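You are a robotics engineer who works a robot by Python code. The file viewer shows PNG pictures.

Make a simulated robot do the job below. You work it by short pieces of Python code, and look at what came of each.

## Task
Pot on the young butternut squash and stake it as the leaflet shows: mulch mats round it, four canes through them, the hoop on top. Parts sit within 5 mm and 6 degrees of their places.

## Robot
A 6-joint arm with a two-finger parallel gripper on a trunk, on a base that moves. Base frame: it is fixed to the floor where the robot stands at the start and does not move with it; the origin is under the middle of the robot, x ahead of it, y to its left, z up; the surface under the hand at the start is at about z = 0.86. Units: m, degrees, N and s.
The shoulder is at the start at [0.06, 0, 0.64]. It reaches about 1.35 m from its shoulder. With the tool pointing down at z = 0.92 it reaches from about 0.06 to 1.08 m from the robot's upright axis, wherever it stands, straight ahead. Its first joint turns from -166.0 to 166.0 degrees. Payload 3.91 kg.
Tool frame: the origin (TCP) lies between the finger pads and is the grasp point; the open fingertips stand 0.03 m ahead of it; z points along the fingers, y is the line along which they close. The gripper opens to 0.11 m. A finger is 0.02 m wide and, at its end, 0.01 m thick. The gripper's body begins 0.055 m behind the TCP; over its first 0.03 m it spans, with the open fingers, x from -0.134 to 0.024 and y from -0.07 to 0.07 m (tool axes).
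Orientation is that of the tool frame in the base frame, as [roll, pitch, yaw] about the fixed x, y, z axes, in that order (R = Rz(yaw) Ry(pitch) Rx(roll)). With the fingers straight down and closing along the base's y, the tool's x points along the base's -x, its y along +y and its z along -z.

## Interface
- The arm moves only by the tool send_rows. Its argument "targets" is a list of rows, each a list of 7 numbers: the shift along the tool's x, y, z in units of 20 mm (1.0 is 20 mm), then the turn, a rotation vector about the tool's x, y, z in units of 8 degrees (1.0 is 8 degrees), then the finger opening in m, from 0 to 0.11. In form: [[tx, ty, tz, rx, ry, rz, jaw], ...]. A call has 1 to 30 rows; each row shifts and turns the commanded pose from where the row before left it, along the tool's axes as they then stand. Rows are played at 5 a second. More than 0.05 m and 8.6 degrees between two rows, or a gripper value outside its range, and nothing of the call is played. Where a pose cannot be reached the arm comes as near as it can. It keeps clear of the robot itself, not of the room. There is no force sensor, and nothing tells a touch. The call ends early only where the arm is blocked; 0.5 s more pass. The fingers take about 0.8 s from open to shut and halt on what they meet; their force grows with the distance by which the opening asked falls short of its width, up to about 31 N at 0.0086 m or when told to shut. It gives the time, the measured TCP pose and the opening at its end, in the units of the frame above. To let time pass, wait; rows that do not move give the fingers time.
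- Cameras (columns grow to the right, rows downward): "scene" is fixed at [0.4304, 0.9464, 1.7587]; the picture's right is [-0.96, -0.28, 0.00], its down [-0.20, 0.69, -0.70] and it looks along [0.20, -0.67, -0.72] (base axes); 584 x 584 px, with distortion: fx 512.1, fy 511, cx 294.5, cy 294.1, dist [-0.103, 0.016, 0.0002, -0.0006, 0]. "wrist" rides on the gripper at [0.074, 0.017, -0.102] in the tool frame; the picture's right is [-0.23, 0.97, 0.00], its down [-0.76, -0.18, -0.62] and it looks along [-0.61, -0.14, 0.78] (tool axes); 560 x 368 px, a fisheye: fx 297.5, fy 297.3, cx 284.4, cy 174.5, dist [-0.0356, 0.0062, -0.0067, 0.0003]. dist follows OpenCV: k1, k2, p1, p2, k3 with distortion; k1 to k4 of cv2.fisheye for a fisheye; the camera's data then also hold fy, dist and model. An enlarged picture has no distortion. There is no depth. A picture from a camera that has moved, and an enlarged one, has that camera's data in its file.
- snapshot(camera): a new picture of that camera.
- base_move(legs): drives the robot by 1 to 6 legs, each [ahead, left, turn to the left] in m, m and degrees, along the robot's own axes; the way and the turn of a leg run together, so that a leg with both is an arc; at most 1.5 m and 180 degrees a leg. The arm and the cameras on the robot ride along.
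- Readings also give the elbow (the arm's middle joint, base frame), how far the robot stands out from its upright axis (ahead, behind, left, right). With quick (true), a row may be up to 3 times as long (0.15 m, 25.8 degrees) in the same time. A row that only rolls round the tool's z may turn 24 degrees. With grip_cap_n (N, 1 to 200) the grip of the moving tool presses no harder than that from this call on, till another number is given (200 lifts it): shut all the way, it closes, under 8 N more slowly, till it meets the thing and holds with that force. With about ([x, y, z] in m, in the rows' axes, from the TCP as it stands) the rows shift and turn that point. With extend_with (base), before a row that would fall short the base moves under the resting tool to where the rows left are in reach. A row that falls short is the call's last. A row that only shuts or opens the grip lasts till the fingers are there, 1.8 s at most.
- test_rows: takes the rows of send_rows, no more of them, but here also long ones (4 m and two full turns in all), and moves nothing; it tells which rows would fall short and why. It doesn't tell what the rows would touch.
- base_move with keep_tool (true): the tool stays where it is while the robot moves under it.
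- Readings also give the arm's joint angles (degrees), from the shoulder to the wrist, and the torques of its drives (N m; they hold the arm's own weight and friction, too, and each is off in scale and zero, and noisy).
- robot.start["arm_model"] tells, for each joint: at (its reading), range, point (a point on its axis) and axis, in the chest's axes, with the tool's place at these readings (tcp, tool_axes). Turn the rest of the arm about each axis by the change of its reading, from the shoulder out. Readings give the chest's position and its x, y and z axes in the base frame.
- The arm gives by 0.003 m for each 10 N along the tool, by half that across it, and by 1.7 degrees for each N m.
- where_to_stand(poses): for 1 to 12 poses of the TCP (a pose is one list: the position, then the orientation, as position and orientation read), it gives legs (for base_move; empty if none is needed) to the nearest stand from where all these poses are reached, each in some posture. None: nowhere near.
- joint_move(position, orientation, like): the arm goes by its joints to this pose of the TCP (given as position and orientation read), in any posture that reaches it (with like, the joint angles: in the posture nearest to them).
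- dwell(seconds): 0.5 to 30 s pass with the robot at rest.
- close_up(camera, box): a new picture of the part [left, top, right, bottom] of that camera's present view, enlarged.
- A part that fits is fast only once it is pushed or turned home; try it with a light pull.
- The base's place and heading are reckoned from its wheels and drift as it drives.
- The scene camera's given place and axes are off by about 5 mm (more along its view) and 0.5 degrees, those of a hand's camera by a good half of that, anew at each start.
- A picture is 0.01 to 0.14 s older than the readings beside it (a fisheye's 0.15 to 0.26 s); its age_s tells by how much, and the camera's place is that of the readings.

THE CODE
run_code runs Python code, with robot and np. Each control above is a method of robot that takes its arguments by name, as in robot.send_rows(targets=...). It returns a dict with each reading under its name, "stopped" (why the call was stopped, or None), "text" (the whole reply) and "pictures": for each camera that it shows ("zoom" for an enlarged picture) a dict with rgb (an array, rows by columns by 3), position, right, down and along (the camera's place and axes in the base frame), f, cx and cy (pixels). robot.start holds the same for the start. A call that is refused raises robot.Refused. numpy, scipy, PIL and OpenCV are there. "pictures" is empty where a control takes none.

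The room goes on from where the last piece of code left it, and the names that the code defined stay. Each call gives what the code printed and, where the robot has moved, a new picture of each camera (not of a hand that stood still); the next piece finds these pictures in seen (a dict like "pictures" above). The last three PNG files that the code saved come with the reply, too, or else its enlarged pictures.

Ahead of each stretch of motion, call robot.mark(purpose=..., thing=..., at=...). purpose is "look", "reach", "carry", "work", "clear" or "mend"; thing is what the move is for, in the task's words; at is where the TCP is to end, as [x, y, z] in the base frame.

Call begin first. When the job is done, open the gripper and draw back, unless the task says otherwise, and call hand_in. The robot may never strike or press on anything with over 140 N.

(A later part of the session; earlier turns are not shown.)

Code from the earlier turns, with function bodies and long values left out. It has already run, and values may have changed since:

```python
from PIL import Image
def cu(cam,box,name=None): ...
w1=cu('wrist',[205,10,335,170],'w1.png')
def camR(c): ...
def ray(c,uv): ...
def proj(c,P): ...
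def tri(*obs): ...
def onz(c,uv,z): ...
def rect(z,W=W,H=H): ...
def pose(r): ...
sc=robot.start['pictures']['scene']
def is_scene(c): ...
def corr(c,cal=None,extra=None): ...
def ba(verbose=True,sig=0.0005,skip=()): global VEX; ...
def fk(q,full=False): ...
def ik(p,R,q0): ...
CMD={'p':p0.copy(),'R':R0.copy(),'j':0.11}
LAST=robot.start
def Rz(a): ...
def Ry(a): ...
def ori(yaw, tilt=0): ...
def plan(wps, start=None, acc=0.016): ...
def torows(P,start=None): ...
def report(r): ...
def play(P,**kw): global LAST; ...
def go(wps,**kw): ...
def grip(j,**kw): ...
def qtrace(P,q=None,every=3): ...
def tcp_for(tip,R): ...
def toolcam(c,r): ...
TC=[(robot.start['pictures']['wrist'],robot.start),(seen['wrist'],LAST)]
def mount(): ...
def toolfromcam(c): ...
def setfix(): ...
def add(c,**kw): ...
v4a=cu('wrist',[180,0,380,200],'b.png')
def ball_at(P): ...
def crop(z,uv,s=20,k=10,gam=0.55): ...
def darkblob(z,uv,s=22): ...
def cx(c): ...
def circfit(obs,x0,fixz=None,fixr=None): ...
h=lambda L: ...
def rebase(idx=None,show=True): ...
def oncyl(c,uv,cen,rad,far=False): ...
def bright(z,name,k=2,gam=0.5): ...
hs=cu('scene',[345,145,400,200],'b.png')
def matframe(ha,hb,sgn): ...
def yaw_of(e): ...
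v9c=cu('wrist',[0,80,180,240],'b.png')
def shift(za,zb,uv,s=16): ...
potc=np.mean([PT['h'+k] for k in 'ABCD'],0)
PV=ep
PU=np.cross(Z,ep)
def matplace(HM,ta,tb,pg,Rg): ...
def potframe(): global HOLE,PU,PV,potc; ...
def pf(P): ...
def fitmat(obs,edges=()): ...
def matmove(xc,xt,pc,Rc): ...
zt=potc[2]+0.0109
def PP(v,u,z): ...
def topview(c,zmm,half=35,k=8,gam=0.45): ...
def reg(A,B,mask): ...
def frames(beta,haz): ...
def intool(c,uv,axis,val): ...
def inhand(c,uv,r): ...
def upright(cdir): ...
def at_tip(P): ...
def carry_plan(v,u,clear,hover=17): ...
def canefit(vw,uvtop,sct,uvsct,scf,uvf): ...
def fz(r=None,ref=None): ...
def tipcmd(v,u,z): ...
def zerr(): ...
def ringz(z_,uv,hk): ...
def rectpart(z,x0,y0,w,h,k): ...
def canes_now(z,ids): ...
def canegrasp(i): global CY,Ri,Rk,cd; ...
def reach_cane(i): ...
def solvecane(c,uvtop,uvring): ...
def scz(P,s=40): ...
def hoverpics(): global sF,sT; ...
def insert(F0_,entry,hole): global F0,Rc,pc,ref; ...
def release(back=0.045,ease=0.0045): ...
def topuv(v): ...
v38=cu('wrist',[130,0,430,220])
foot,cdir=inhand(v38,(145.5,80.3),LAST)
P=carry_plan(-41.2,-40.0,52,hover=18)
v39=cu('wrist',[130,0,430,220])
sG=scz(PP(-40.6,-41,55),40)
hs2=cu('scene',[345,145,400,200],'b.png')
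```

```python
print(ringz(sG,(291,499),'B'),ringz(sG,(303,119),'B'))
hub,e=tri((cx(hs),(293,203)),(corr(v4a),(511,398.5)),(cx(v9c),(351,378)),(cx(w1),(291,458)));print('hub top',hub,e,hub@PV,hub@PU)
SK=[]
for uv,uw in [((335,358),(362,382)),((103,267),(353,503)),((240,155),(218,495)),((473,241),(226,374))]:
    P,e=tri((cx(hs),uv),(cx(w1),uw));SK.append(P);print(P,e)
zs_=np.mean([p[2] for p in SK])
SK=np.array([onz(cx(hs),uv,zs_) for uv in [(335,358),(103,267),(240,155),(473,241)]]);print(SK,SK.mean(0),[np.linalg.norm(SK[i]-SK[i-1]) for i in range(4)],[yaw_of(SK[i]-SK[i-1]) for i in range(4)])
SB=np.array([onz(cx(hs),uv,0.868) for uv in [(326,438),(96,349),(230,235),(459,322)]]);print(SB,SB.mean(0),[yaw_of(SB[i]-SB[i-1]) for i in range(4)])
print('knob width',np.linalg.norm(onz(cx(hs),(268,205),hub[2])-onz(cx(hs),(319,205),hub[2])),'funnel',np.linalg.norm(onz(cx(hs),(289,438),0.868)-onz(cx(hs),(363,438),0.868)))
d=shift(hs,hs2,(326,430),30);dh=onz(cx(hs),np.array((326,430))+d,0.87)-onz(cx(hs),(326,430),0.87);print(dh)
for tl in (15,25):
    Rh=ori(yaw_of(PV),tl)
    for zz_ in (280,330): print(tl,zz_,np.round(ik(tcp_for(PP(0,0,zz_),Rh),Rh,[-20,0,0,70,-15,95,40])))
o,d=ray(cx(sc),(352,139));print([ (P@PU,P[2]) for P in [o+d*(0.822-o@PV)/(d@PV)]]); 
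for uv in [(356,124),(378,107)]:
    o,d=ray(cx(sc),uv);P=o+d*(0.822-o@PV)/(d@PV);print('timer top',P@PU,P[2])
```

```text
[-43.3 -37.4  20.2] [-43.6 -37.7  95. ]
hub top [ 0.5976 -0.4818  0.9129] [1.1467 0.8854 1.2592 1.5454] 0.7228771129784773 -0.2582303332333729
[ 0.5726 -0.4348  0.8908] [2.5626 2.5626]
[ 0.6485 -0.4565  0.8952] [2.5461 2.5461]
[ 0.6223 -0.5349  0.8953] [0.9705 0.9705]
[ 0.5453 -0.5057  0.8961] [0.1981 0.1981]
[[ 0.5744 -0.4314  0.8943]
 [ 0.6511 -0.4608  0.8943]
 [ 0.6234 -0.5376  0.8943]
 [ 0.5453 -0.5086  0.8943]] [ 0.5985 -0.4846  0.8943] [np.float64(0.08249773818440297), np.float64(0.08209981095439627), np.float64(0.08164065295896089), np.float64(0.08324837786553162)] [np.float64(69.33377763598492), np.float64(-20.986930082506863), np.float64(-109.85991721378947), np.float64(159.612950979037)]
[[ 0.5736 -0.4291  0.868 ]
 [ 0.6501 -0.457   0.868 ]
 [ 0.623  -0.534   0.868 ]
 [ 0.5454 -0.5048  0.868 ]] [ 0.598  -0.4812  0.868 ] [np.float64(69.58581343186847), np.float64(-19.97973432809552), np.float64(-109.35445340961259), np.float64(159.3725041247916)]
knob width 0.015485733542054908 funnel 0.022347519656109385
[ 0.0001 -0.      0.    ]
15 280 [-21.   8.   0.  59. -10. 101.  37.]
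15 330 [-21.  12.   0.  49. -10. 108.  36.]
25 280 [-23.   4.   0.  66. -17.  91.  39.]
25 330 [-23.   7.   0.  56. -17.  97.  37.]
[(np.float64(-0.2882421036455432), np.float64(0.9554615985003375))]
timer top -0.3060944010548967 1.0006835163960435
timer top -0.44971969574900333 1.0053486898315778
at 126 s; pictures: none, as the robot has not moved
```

```python
r=release(ease=0.006)
v40=cu('wrist',[130,0,480,260]);TC.append((v40,LAST))
hubc=np.array([0.5982,-0.4820,0.913]);HY=-20.2
Rh=ori(HY,20);eh=Rz(HY)@[1,0,0]
Gh=tcp_for([hubc[0],hubc[1],0.9025]+0.003*eh,Rh)-[0,-0.0003,0.0005]
P=plan([(Gh+[0,0,0.10]-0.035*eh+0.03*PU,Rh,0.04,0.042,0.06),(Gh+[0,0,0.02]-0.004*eh,Rh,0.036,0.03,0.005),(Gh,Rh,0.036,0.014)])
HANDPTS=np.array([[0,0.03,0.03],[0,-0.03,0.03],[-0.134,0.02,-0.055],[-0.134,-0.02,-0.055],[-0.134,0,-0.13],[0.09,0.017,-0.09],[0.024,0.07,-0.055],[0.024,-0.07,-0.055],[-0.024,0.07,-0.055],[-0.024,-0.07,-0.055]])
for p,R,j in P:
    Q=p+HANDPTS@R.T;print('max u',np.round(((Q-potc)@PU).max()*1000),'max v',np.round((Q@PV).max(),3),'copper z',np.round(Q[2,2],3),np.round(p,3))
qtrace(P,every=4)
```

```text
t 128.7 pos [0.6185 0.1163 1.1513] err mm [ 0.8 -1.6  0.5] rot err [-0.2   0.02 -0.17] w 0.0255 q [5.7, -9.2, 0.0, 101.4, 59.4, 76.9, 94.9] tau [1.89, -16.71, 0.83, -24.12, 1.32, 0.28, -0.04] stopped None
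max u -82.0 max v 0.618 copper z 1.063 [0.617 0.109 1.149]
max u -103.0 max v 0.625 copper z 1.064 [0.615 0.087 1.144]
max u -136.0 max v 0.637 copper z 1.067 [0.612 0.052 1.137]
max u -171.0 max v 0.648 copper z 1.072 [0.609 0.015 1.128]
max u -206.0 max v 0.657 copper z 1.078 [ 0.605 -0.023  1.12 ]
max u -242.0 max v 0.677 copper z 1.084 [ 0.602 -0.06   1.112]
max u -278.0 max v 0.697 copper z 1.09 [ 0.599 -0.098  1.104]
max u -314.0 max v 0.715 copper z 1.097 [ 0.595 -0.135  1.096]
max u -343.0 max v 0.732 copper z 1.104 [ 0.592 -0.172  1.088]
max u -372.0 max v 0.746 copper z 1.11 [ 0.589 -0.21   1.08 ]
max u -401.0 max v 0.759 copper z 1.116 [ 0.585 -0.247  1.072]
max u -432.0 max v 0.769 copper z 1.121 [ 0.582 -0.285  1.064]
max u -464.0 max v 0.777 copper z 1.125 [ 0.579 -0.322  1.055]
max u -497.0 max v 0.783 copper z 1.128 [ 0.575 -0.36   1.047]
max u -529.0 max v 0.787 copper z 1.129 [ 0.572 -0.395  1.04 ]
max u -556.0 max v 0.79 copper z 1.123 [ 0.571 -0.423  1.029]
max u -577.0 max v 0.797 copper z 1.106 [ 0.574 -0.447  1.009]
max u -589.0 max v 0.807 copper z 1.081 [ 0.58  -0.462  0.983]
max u -598.0 max v 0.815 copper z 1.059 [ 0.585 -0.472  0.961]
max u -602.0 max v 0.819 copper z 1.048 [ 0.588 -0.477  0.95 ]
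max u -602.0 max v 0.822 copper z 1.036 [ 0.59  -0.479  0.939]
max u -602.0 max v 0.824 copper z 1.028 [ 0.591 -0.479  0.93 ]
0 [0.617 0.109 1.149] [  7.  -9.   0. 101.  59.  78.  93.]
4 [ 0.605 -0.023  1.12 ] [17. -5.  0. 96. 43. 93. 67.]
8 [ 0.592 -0.172  1.088] [27. -2.  0. 93. 24. 94. 34.]
12 [ 0.579 -0.322  1.055] [35. -0.  0. 93. 11. 82.  1.]
16 [ 0.574 -0.447  1.009] [ 43.   2.   0.  96.   9.  64. -25.]
20 [ 0.59  -0.479  0.939] [ 44.   6.   0.  99.  10.  57. -28.]
21 [ 0.591 -0.479  0.93 ] [ 44.   6.   0.  99.  10.  57. -28.]
at 129 s; pictures: scene, wrist, 247_zoom.png
```

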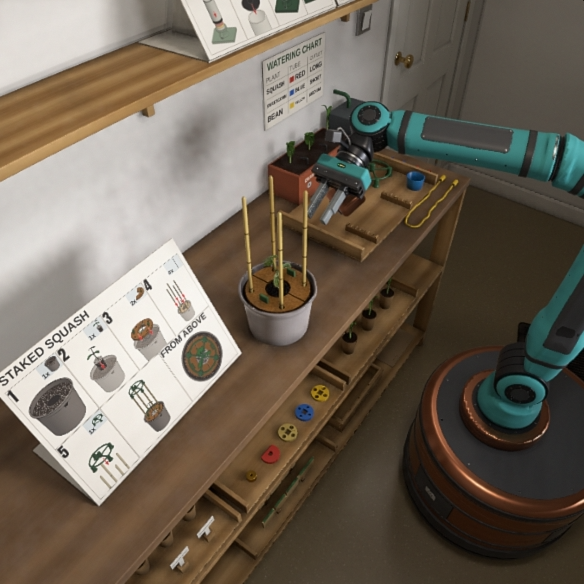

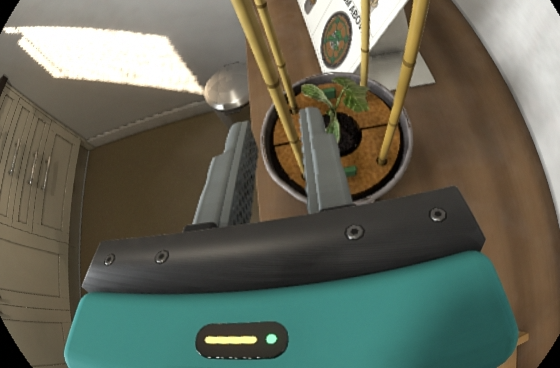

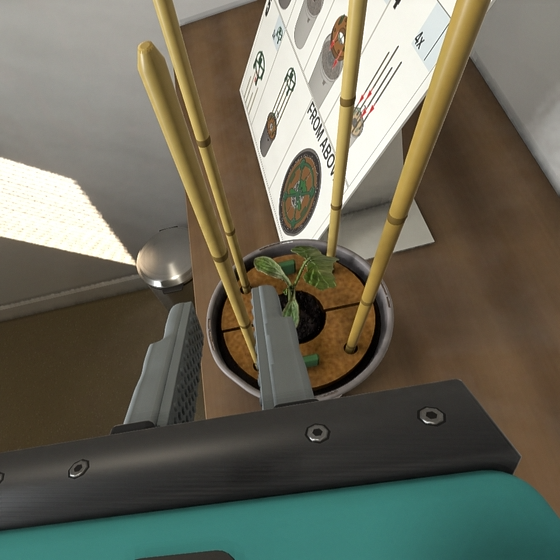

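```python
robot.mark(purpose='reach',thing='hoop',at=Gh.tolist())
r=play(P)
v41=cu('wrist',[110,0,450,230]);bright(v41,'a.png',2,0.7)
s41=cu('scene',[340,135,410,205],'b.png')
sCT=cu('scene',[230,160,320,250],'c.png')
```

```text
t 133.5 pos [ 0.5919 -0.4803  0.9306] err mm [ 0.5 -1.1  0.4] rot err [ 0.05 -0.13 -0.27] w 0.0367 q [44.5, 6.0, 0.0, 99.3, 9.9, 56.4, -28.2] tau [2.06, -32.51, 0.94, -23.44, 0.57, -0.22, -0.06] stopped None
at 133 s; pictures: scene, wrist, a.png, b.png, c.png
```

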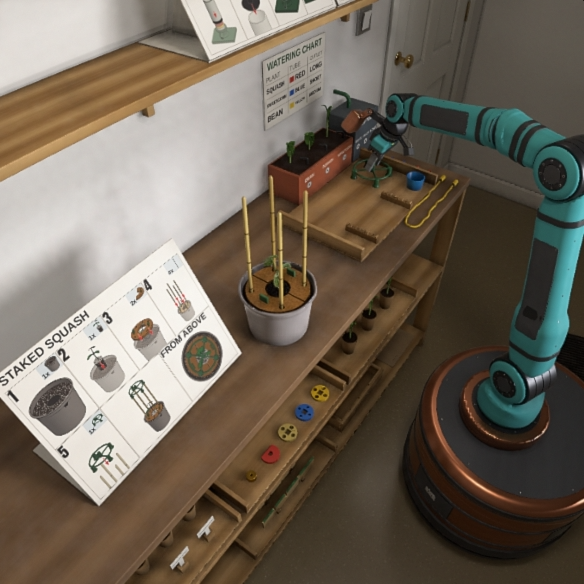

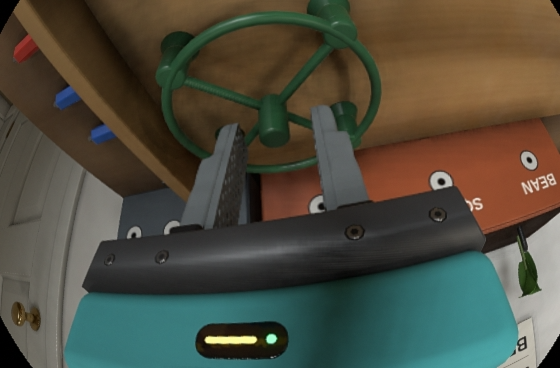

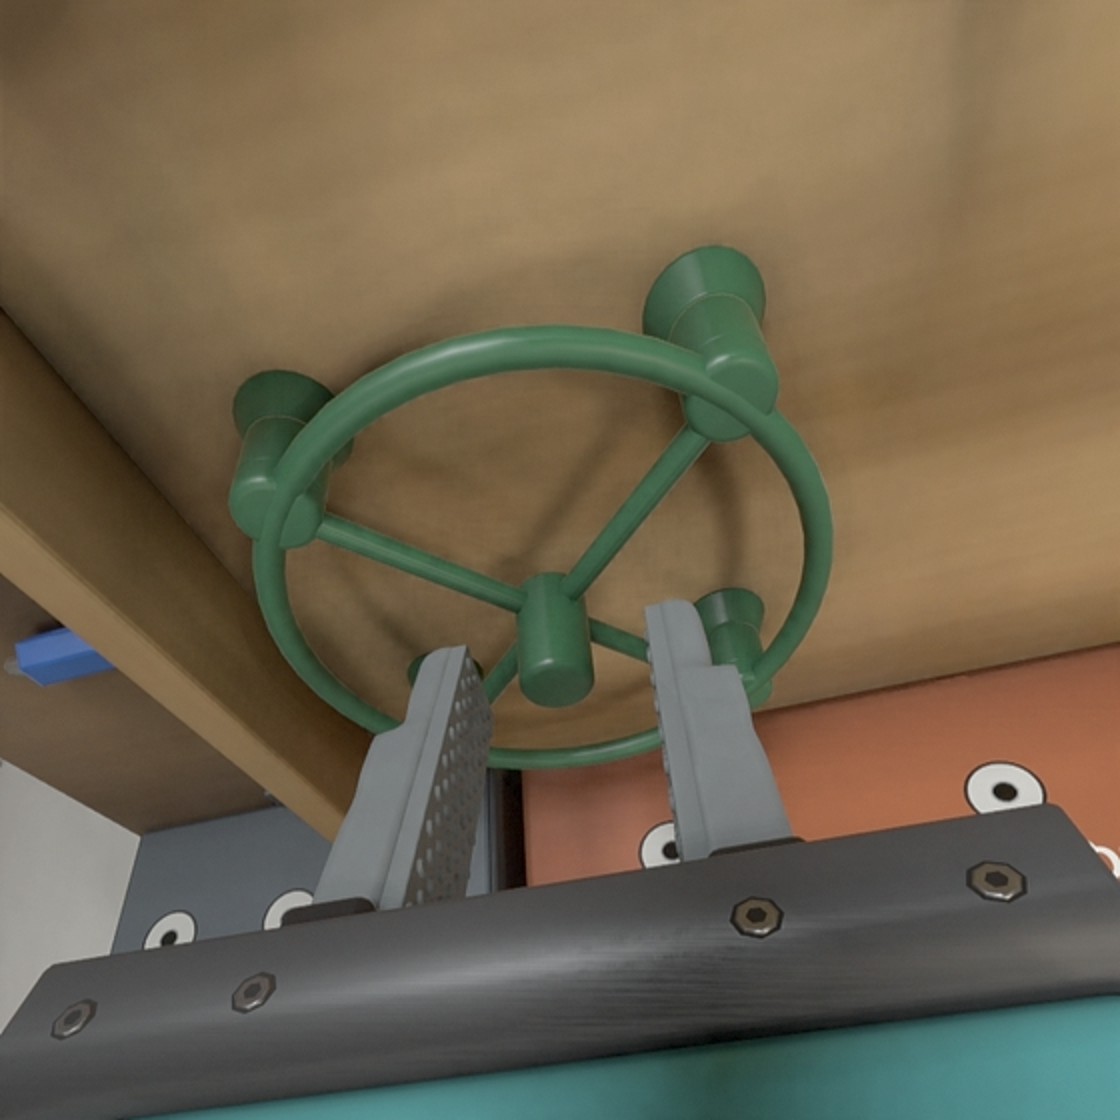

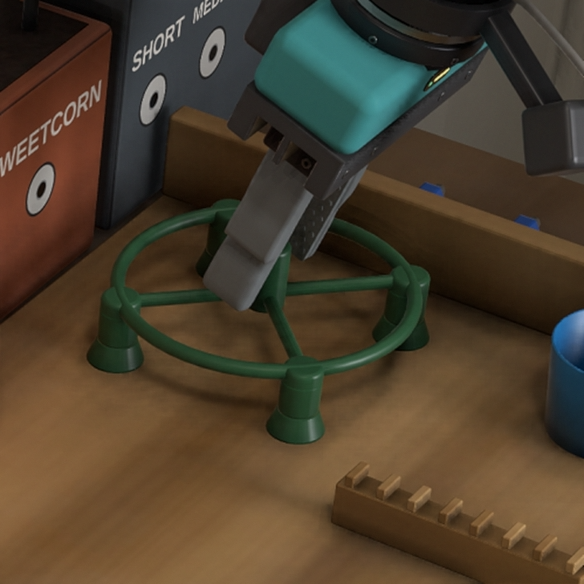

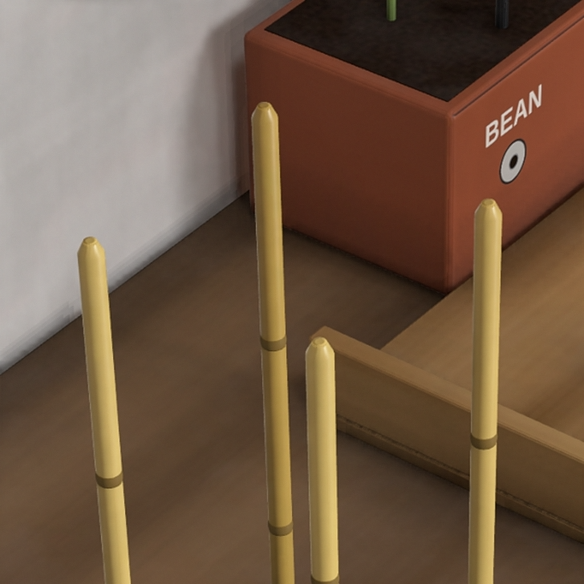

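```python
TC.append((v41,LAST))
p,R=toolfromcam(v41);K=onz(corr(v41),(278.5,340),0.913);print('knob top',K,R.T@(K-p)*1000,'corner z',(p+R@[0.01,0,0.03])[2])
print(tri((corr(v41),(278.5,340)),(cx(hs2),(293,203))))
print('sockets',[tri((corr(v41),a_),(cx(s41),b_)) for a_,b_ in [((365,197),(304,366)),((139,254),(411,274))]])
ztop=potc[2]+0.2543
CT={k:onz(cx(sCT),uv,ztop) for k,uv in zip('DACB',[(89.5,240),(264,104.5),(319,341),(488,202)])}
for k in CT: print(k,pf(CT[k]))
print(pf(np.mean(list(CT.values()),0)))
```

```text
knob top [ 0.5941 -0.4805  0.913 ] [ 4.43   -0.0699 17.2688] corner z 0.8991285242530993
(array([ 0.598 , -0.483 ,  0.9113]), array([1.5423, 1.5423]))
sockets [(array([ 0.5734, -0.4305,  0.8938]), array([1.3557, 1.3557])), (array([ 0.5445, -0.5037,  0.8963]), array([1.3248, 1.3248]))]
D [ 41.   41.9 254.3]
A [ 44.1 -43.2 254.3]
C [-40.6  41.9 254.3]
B [-39.6 -40.6 254.3]
[  1.2   0.  254.3]
at 133 s; pictures: none, as the robot has not moved
```

```python
p=CMD['p']+[0,0,-0.002]-0.001*eh
r=play([(p,Rh,0.026),(p,Rh,0.0)])
v42=cu('wrist',[110,0,450,230]);bright(v42,'a.png',2,0.7)
s42=cu('scene',[340,135,410,205],'b.png')
```

```text
t 134.1 pos [ 0.5915 -0.4804  0.9302] err mm [ 1.1 -1.6  2. ] rot err [ 0.09 -0.03 -0.27] w 0.0145 q [44.5, 6.0, 0.0, 99.3, 9.8, 56.4, -28.2] tau [2.27, -30.55, 0.91, -22.19, 0.44, 0.08, 0.06] stopped None
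at 134 s; pictures: scene, wrist, a.png, b.png
```

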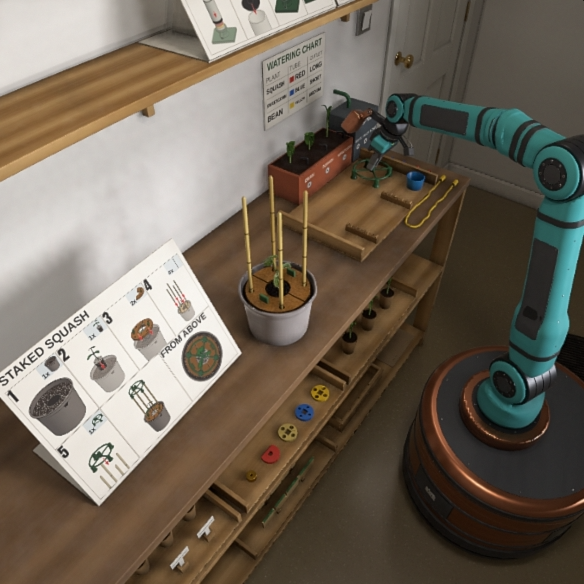

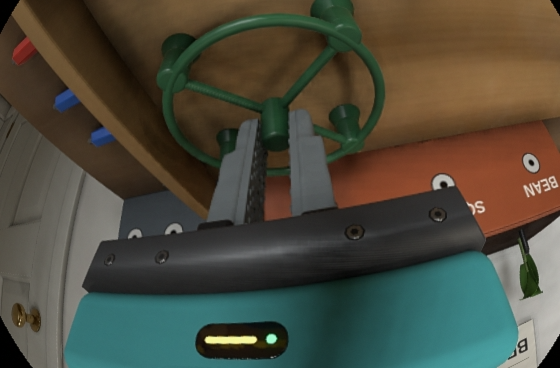

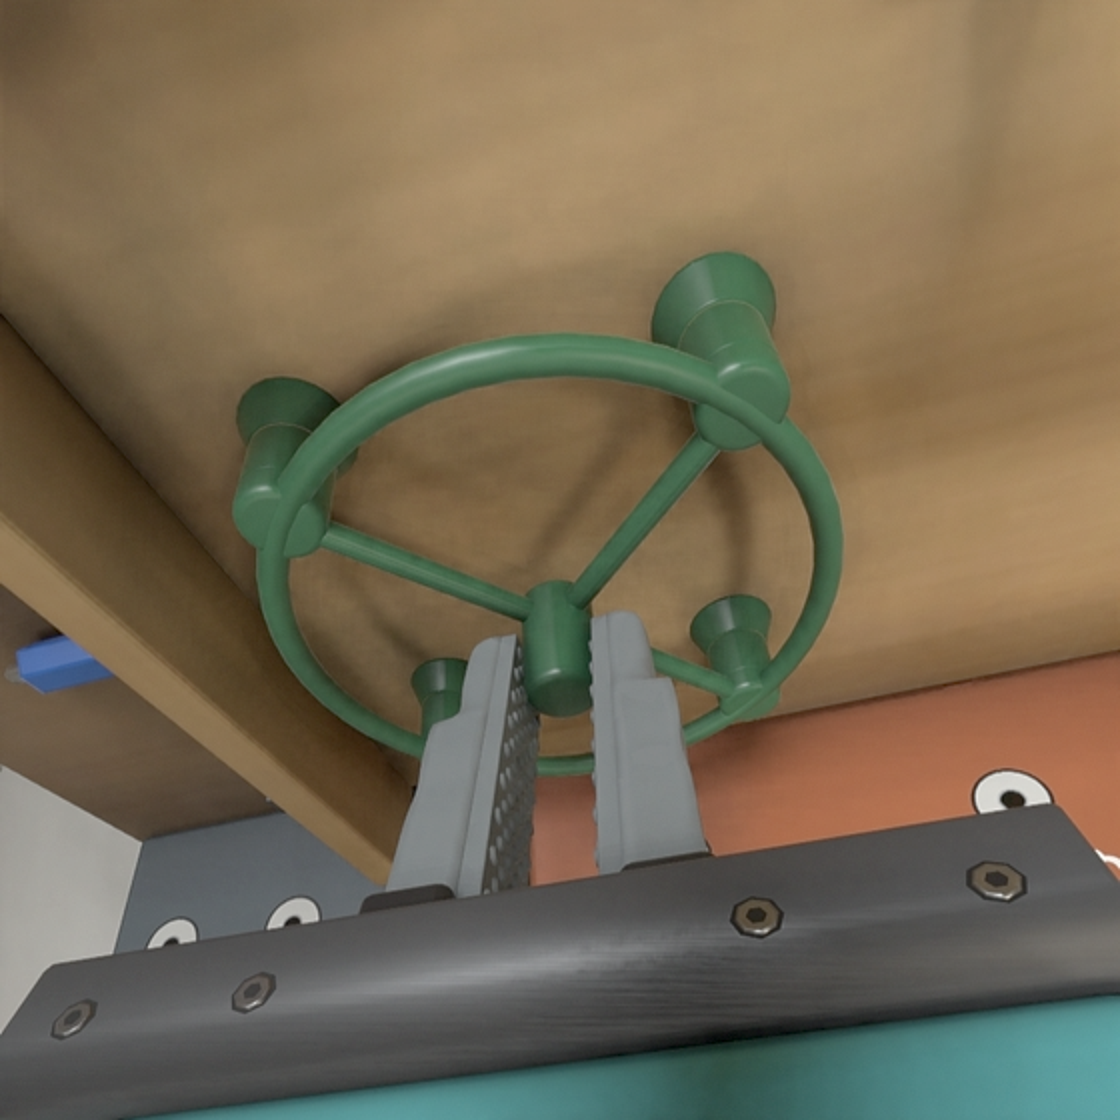

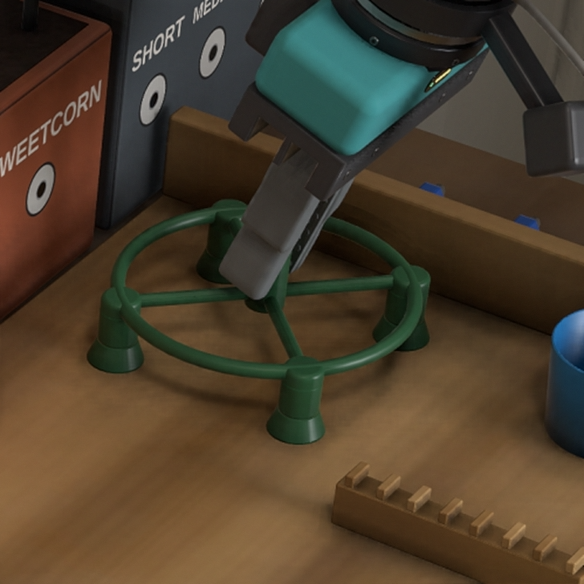

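```python
pg,Rg=CMD['p'].copy(),CMD['R'].copy()
base0=np.array([0.5980,-0.4815,0.868]);offh=Rg.T@(base0-pg-np.array([0.0008,-0.0013,0.0013]))
Rhp=Rz(yaw_of(PV)-HY)@Rg
eb=np.array([0.0005,-0.0006,0])
def hoop_at(v,u,z): return PP(v,u,z)-Rhp@offh-eb
P=plan([(pg+[0,0,0.10]-0.015*PV,Rg,0,0.035,0.06),(hoop_at(10,-210,285),Rhp,0,0.042,0.06),(hoop_at(0.8,-8,280),Rhp,0,0.035,0.008),(hoop_at(0.8,0,263),Rhp,0,0.015)])
for p,R,j in P[::2]: print(pf(p+R@offh),'copper',np.round((p+R@[-0.134,0,-0.055])@PV,3),np.round((p+R@[-0.134,0,-0.13])[2],3))
qtrace(P,every=5);print(len(P),robot.test_rows(targets=torows(P[:30]))['text'])
```

```text
[ 132.6 -671.8  -91.7] copper 0.821 1.106
[ 123.8 -670.5  -34.3] copper 0.812 1.163
[ 110.9 -637.4   19.8] copper 0.799 1.217
[  95.5 -572.7   60.2] copper 0.784 1.257
[  79.3 -504.6  102.4] copper 0.768 1.3
[  63.2 -436.5  144.5] copper 0.751 1.342
[  47.  -368.4  186.7] copper 0.735 1.384
[  30.9 -300.3  228.8] copper 0.719 1.426
[  16.  -234.9  267.1] copper 0.704 1.464
[   7.5 -165.4  283.3] copper 0.696 1.481
[  4.2 -96.7 282.2] copper 0.693 1.479
[  1.2 -31.1 280.6] copper 0.69 1.478
[  0.1  -3.6 271.4] copper 0.688 1.469
0 [ 0.589 -0.478  0.938] [ 44.   6.   0.  99.  10.  57. -28.]
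5 [ 0.583 -0.407  1.068] [ 40.   0.   0.  92.   7.  69. -21.]
10 [ 0.601 -0.233  1.174] [24. -6.  0. 87.  1. 79. -4.]
15 [ 0.619 -0.06   1.279] [ 4. -5.  0. 74. -5. 91. 14.]
20 [0.657 0.107 1.311] [-14.   2.   0.  63. -11.  98.  30.]
25 [0.685 0.2   1.292] [-22.   7.   0.  59. -13.  98.  37.]
26 every row is in reach
at 134 s; pictures: scene, wrist
```

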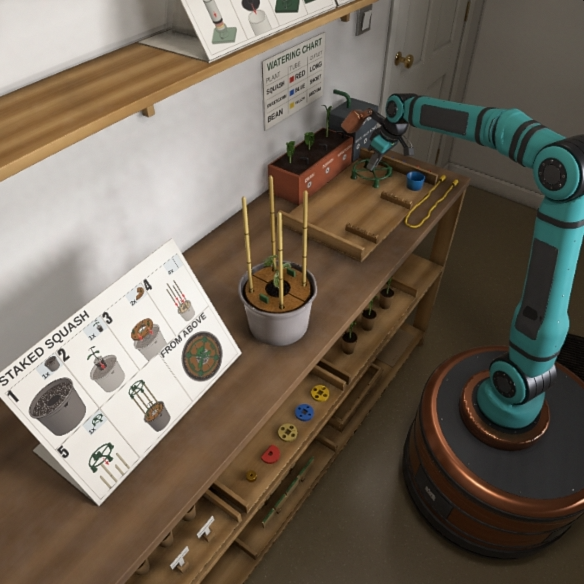

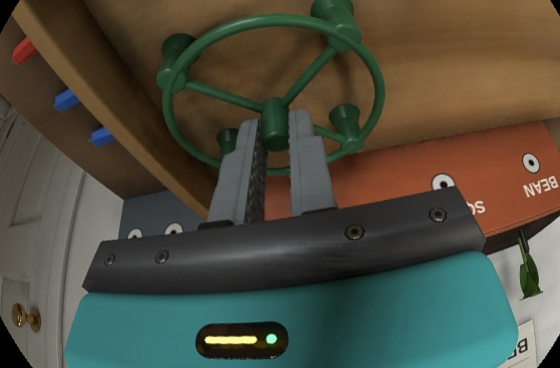

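```python
vw=np.mean([onz(cx(sc),uv,0.86)@PV for uv in [(190,250),(265,197)]]);print('wall',vw)
o,d=ray(cx(sc),(60,74));zsh=(o+d*(vw-o@PV)/(d@PV))[2];print('shelf top',zsh,'front v',[onz(cx(sc),uv,zsh)@PV for uv in [(0,153),(210,62),(340,7)]])
P=plan([(pg+[0,0,0.10]-0.03*PV,Rg,0,0.035,0.06),(hoop_at(20,-450,150),Rhp,0,0.042,0.1),(hoop_at(0,-200,285),Rhp,0,0.042,0.06),(hoop_at(0.8,-8,280),Rhp,0,0.035,0.008),(hoop_at(0.8,0,263),Rhp,0,0.015)])
for p,R,j in P[::2]: print(pf(p+R@offh),'copper',np.round((p+R@[-0.134,0,-0.055])@PV,3),np.round((p+R@[-0.134,0,-0.13])[2],3))
robot.mark(purpose='carry',thing='hoop',at=P[-1][0].tolist())
r=play(P)
v43=cu('wrist',[110,0,450,230]);bright(v43,'a.png',2,0.7)
s43=cu('scene',[225,140,325,240]);bright(s43,'b.png',2,0.7)
```

```text
wall 0.9382968561790888
shelf top 1.4200517788698166 front v [np.float64(0.7723111191736721), np.float64(0.7517958373536058), np.float64(0.7482974862479811)]
[ 131.2 -671.8  -91.9] copper 0.82 1.105
[ 114.2 -670.8  -35.8] copper 0.803 1.161
[  92.4 -640.8   19.1] copper 0.781 1.216
[  69.  -580.    61.3] copper 0.757 1.259
[  44.6 -515.3  105.2] copper 0.733 1.302
[  25.3 -448.2  147.9] copper 0.714 1.345
[  13.8 -378.   188.6] copper 0.702 1.386
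[   7.9 -306.2  227.4] copper 0.696 1.425
[   2.4 -236.6  264.3] copper 0.691 1.462
[  -0.3 -166.9  282.6] copper 0.688 1.48
[ -0.2 -97.2 282.3] copper 0.688 1.48
[  0.  -31.4 280.6] copper 0.688 1.478
[  0.1  -3.6 271.4] copper 0.688 1.469
t 140.5 pos [0.6856 0.1991 1.2931] err mm [ 0.3 -0.7  0.8] rot err [-0.12 -0.06 -0.21] w 0.0145 q [-21.8, 6.9, 0.0, 59.0, -13.4, 98.4, 37.6] tau [2.33, -30.81, 0.96, -20.7, -0.14, -0.22, -0.03] stopped None
at 141 s; pictures: scene, wrist, a.png, b.png
```

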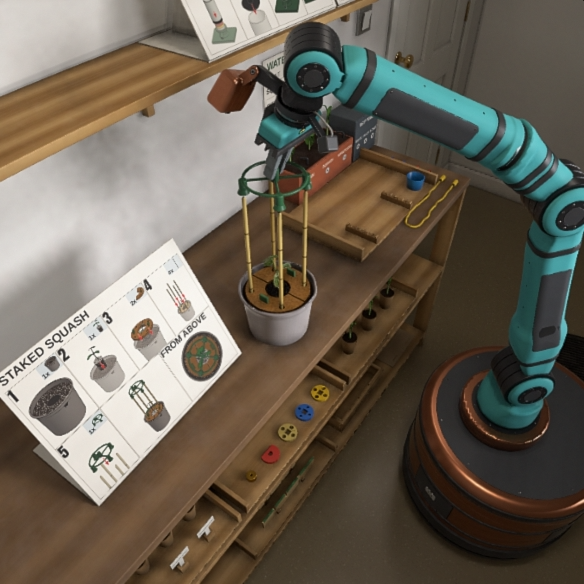

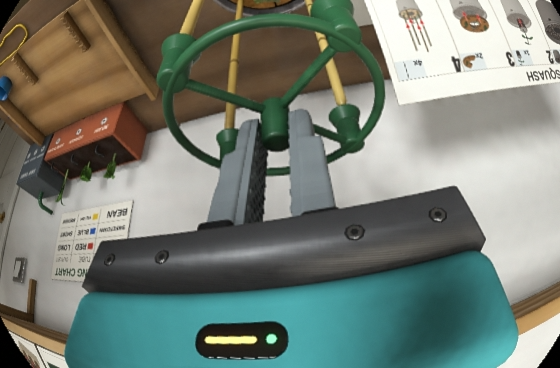

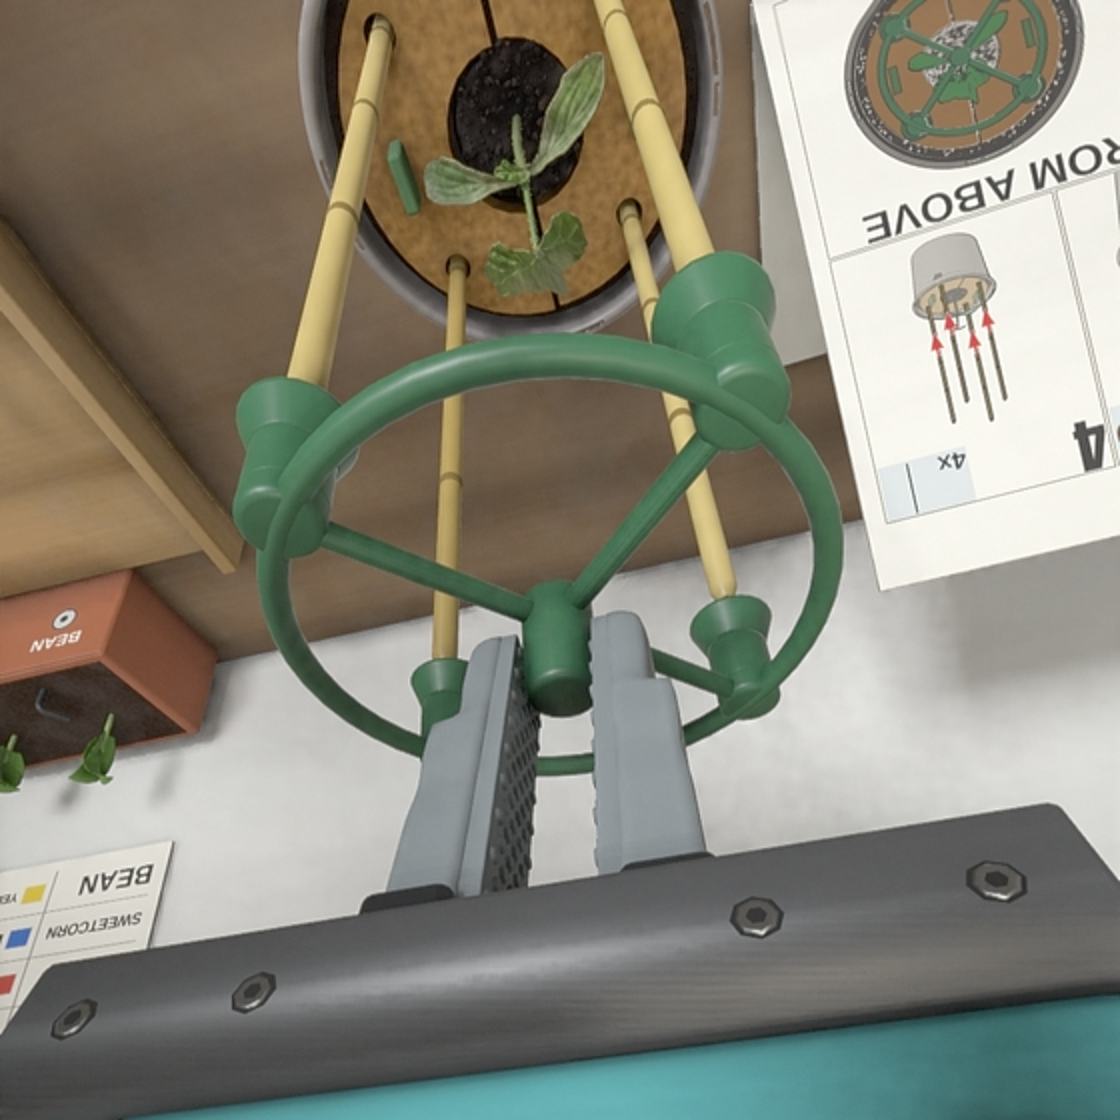

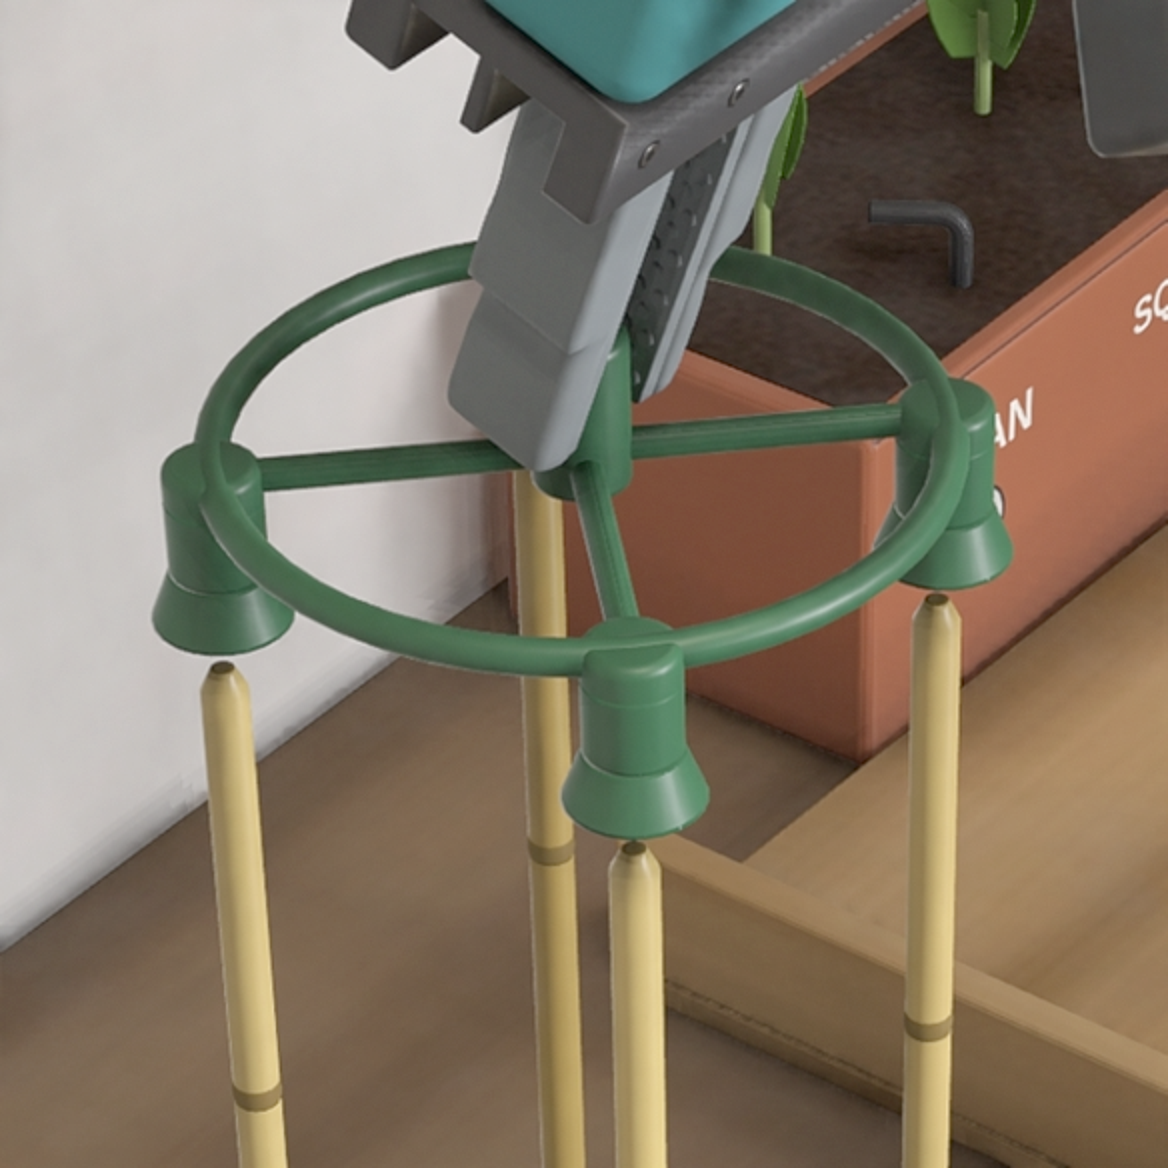

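```python
TC.append((v43,LAST))
print('top C',pf(tri((corr(v43),(370,203)),(cx(s43),(316,319)))[0]),'top B',pf(tri((corr(v43),(141,258.5)),(cx(s43),(474.5,204)))[0]))
M={k:pf(onz(cx(s43),uv,potc[2]+0.2638)) for k,uv in zip('DCB',[(111.2,306),(318,397.5),(471.5,274)])}
for k,uv in zip('DCB',[(111.2,334),(317,424.3),(468.3,299.5)]): print(k,M[k],pf(onz(cx(s43),uv,ztop)))
```

```text
top C [-40.3  40.3 291.1] top B [-41.2 -40.2 290.5]
D [ 41.2  40.6 263.8] [ 40.7  42.1 254.3]
C [-40.8  41.2 263.8] [-40.8  41.9 254.3]
B [-40.3 -41.1 263.8] [-39.7 -40.5 254.3]
at 141 s; pictures: none, as the robot has not moved
```

```python
ref=LAST;pc,Rc=CMD['p'].copy(),CMD['R'].copy();F0=np.array([0,0,263.8])
def mz(): return F0[2]+(pose(LAST)[0][2]-pose(ref)[0][2])*1000
robot.mark(purpose='carry',thing='hoop',at=tipcmd(0.3,0.4,232).tolist())
r=go([(tipcmd(0.3,0.4,237),Rc,0,0.006)]);f=fz(ref=ref);print(f,mz())
if f[2]<6:
    robot.mark(purpose='work',thing='hoop',at=tipcmd(0.3,0.4,232).tolist())
    r=go([(tipcmd(0.3,0.4,228),Rc,0,0.003)]);f=fz(ref=ref);print(f,mz())
v44=cu('wrist',[110,0,450,230]);bright(v44,'a.png',2,0.7)
s44=cu('scene',[225,150,325,250]);bright(s44,'b.png',2,0.7)
```

```text
t 141.9 pos [0.6887 0.199  1.2659] err mm [ 3.  -1.1  0.4] rot err [-0.12 -0.06 -0.21] w 0.0145 q [-21.8, 5.5, 0.0, 63.9, -13.3, 95.0, 38.3] tau [2.36, -30.85, 0.74, -22.03, -0.1, -0.21, 0.02] stopped None
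[-0.  -0.2 -1.3] 236.60000000000014
t 143.1 pos [0.6865 0.2001 1.2624] err mm [ 0.8 -0.   5.9] rot err [-0.07 -0.19 -0.28] w 0.0145 q [-21.8, 5.1, 0.0, 64.9, -13.2, 94.3, 38.5] tau [2.37, -21.25, 0.46, -14.28, 0.51, 0.49, -0.07] stopped None
[-0.5 -0.5 12.8] 233.10000000000005
at 143 s; pictures: scene, wrist, a.png, b.png
```

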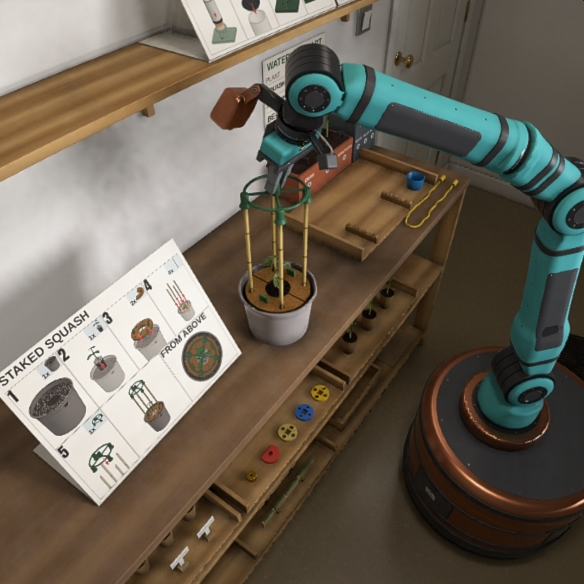

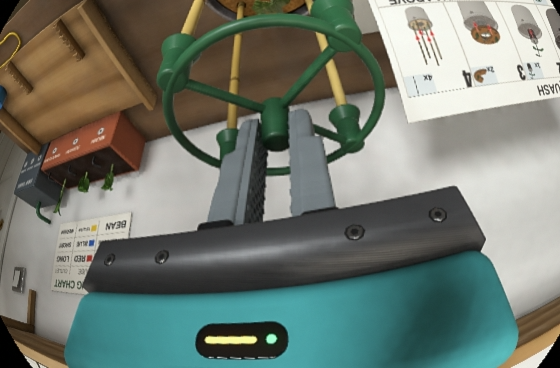

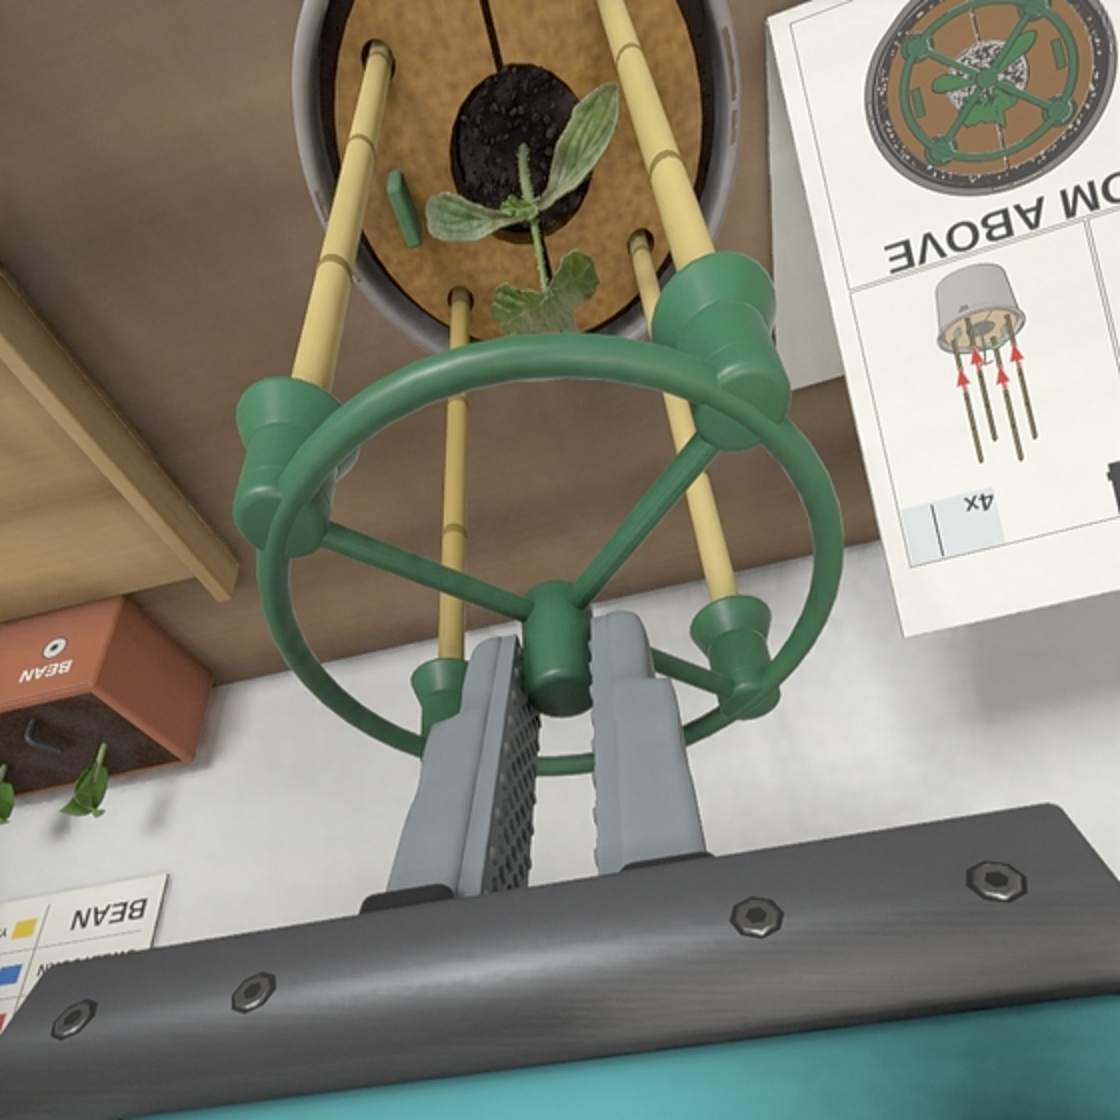

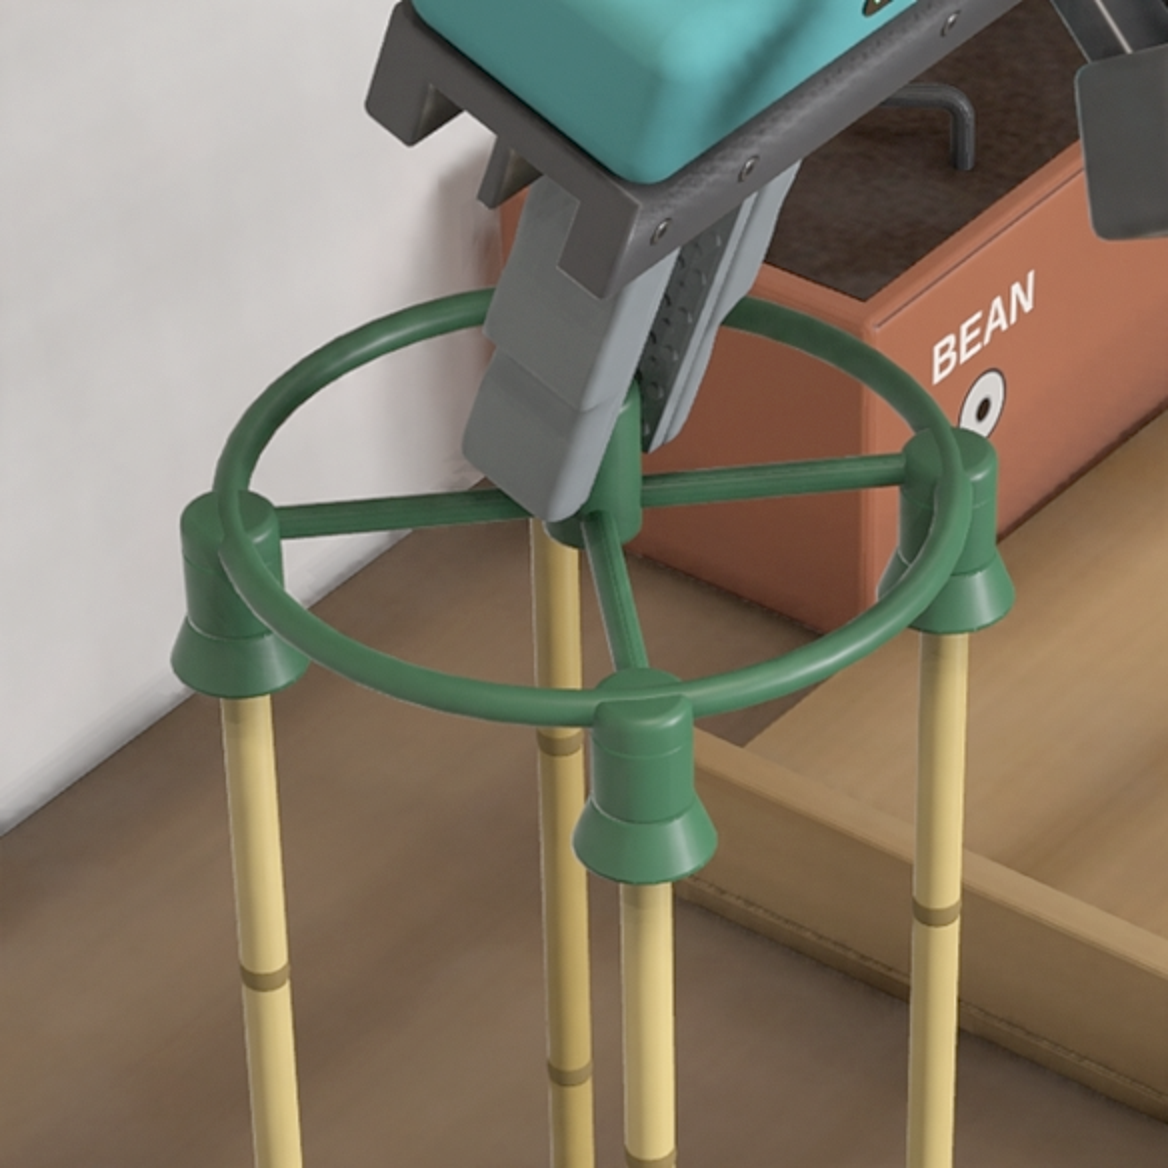

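```python
robot.mark(purpose='work',thing='hoop',at=tipcmd(0.3,0.4,232).tolist())
r=go([(tipcmd(0.3,0.4,221.5),Rc,0,0.003)]);print('press',fz(ref=ref),mz())
s45=cu('scene',[225,150,325,250])
print('hoop',shift(s44,s45,(322,425),22),'ring',shift(s44,s45,(133,488),14))
zp=mz()
r=go([(tipcmd(0.3,0.4,zp+2),Rc,0,0.005)]);print('pull',fz(ref=ref),mz())
s46=cu('scene',[225,150,325,250])
print('hoop',shift(s44,s46,(322,425),22),'rings',[shift(s44,s46,p,14) for p in [(133,488),(468,457),(285,537)]])
Image.fromarray(np.hstack([s44['rgb'],s45['rgb'],s46['rgb']])).save('a.png')
```

```text
t 144.2 pos [0.6832 0.1992 1.2593] err mm [-2.5 -0.9  9.3] rot err [-0.23 -0.66 -0.28] w 0.0146 q [-21.9, 4.8, 0.0, 65.7, -13.5, 93.5, 38.7] tau [1.51, -14.08, 0.88, -8.18, 1.15, 1.14, -0.01] stopped None
press [ 0.2 -1.3 23.7] 230.00000000000017
hoop [3.6002 0.2818] ring [2.2842 0.6052]
t 145.1 pos [0.6871 0.199  1.2604] err mm [ 1.4 -1.1 -0.1] rot err [-0.12 -0.06 -0.31] w 0.0145 q [-21.8, 5.2, 0.0, 64.9, -13.3, 94.2, 38.5] tau [2.01, -29.65, 0.89, -21.72, -0.04, -0.14, -0.04] stopped None
pull [-0.  -0.7 -0.3] 231.10000000000005
hoop [-6.1302 -2.3395] rings [array([-4.4136, -0.2231]), array([-5.1503, -0.6741]), array([-3.652 ,  0.2228])]
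at 145 s; pictures: scene, wrist, a.png
```

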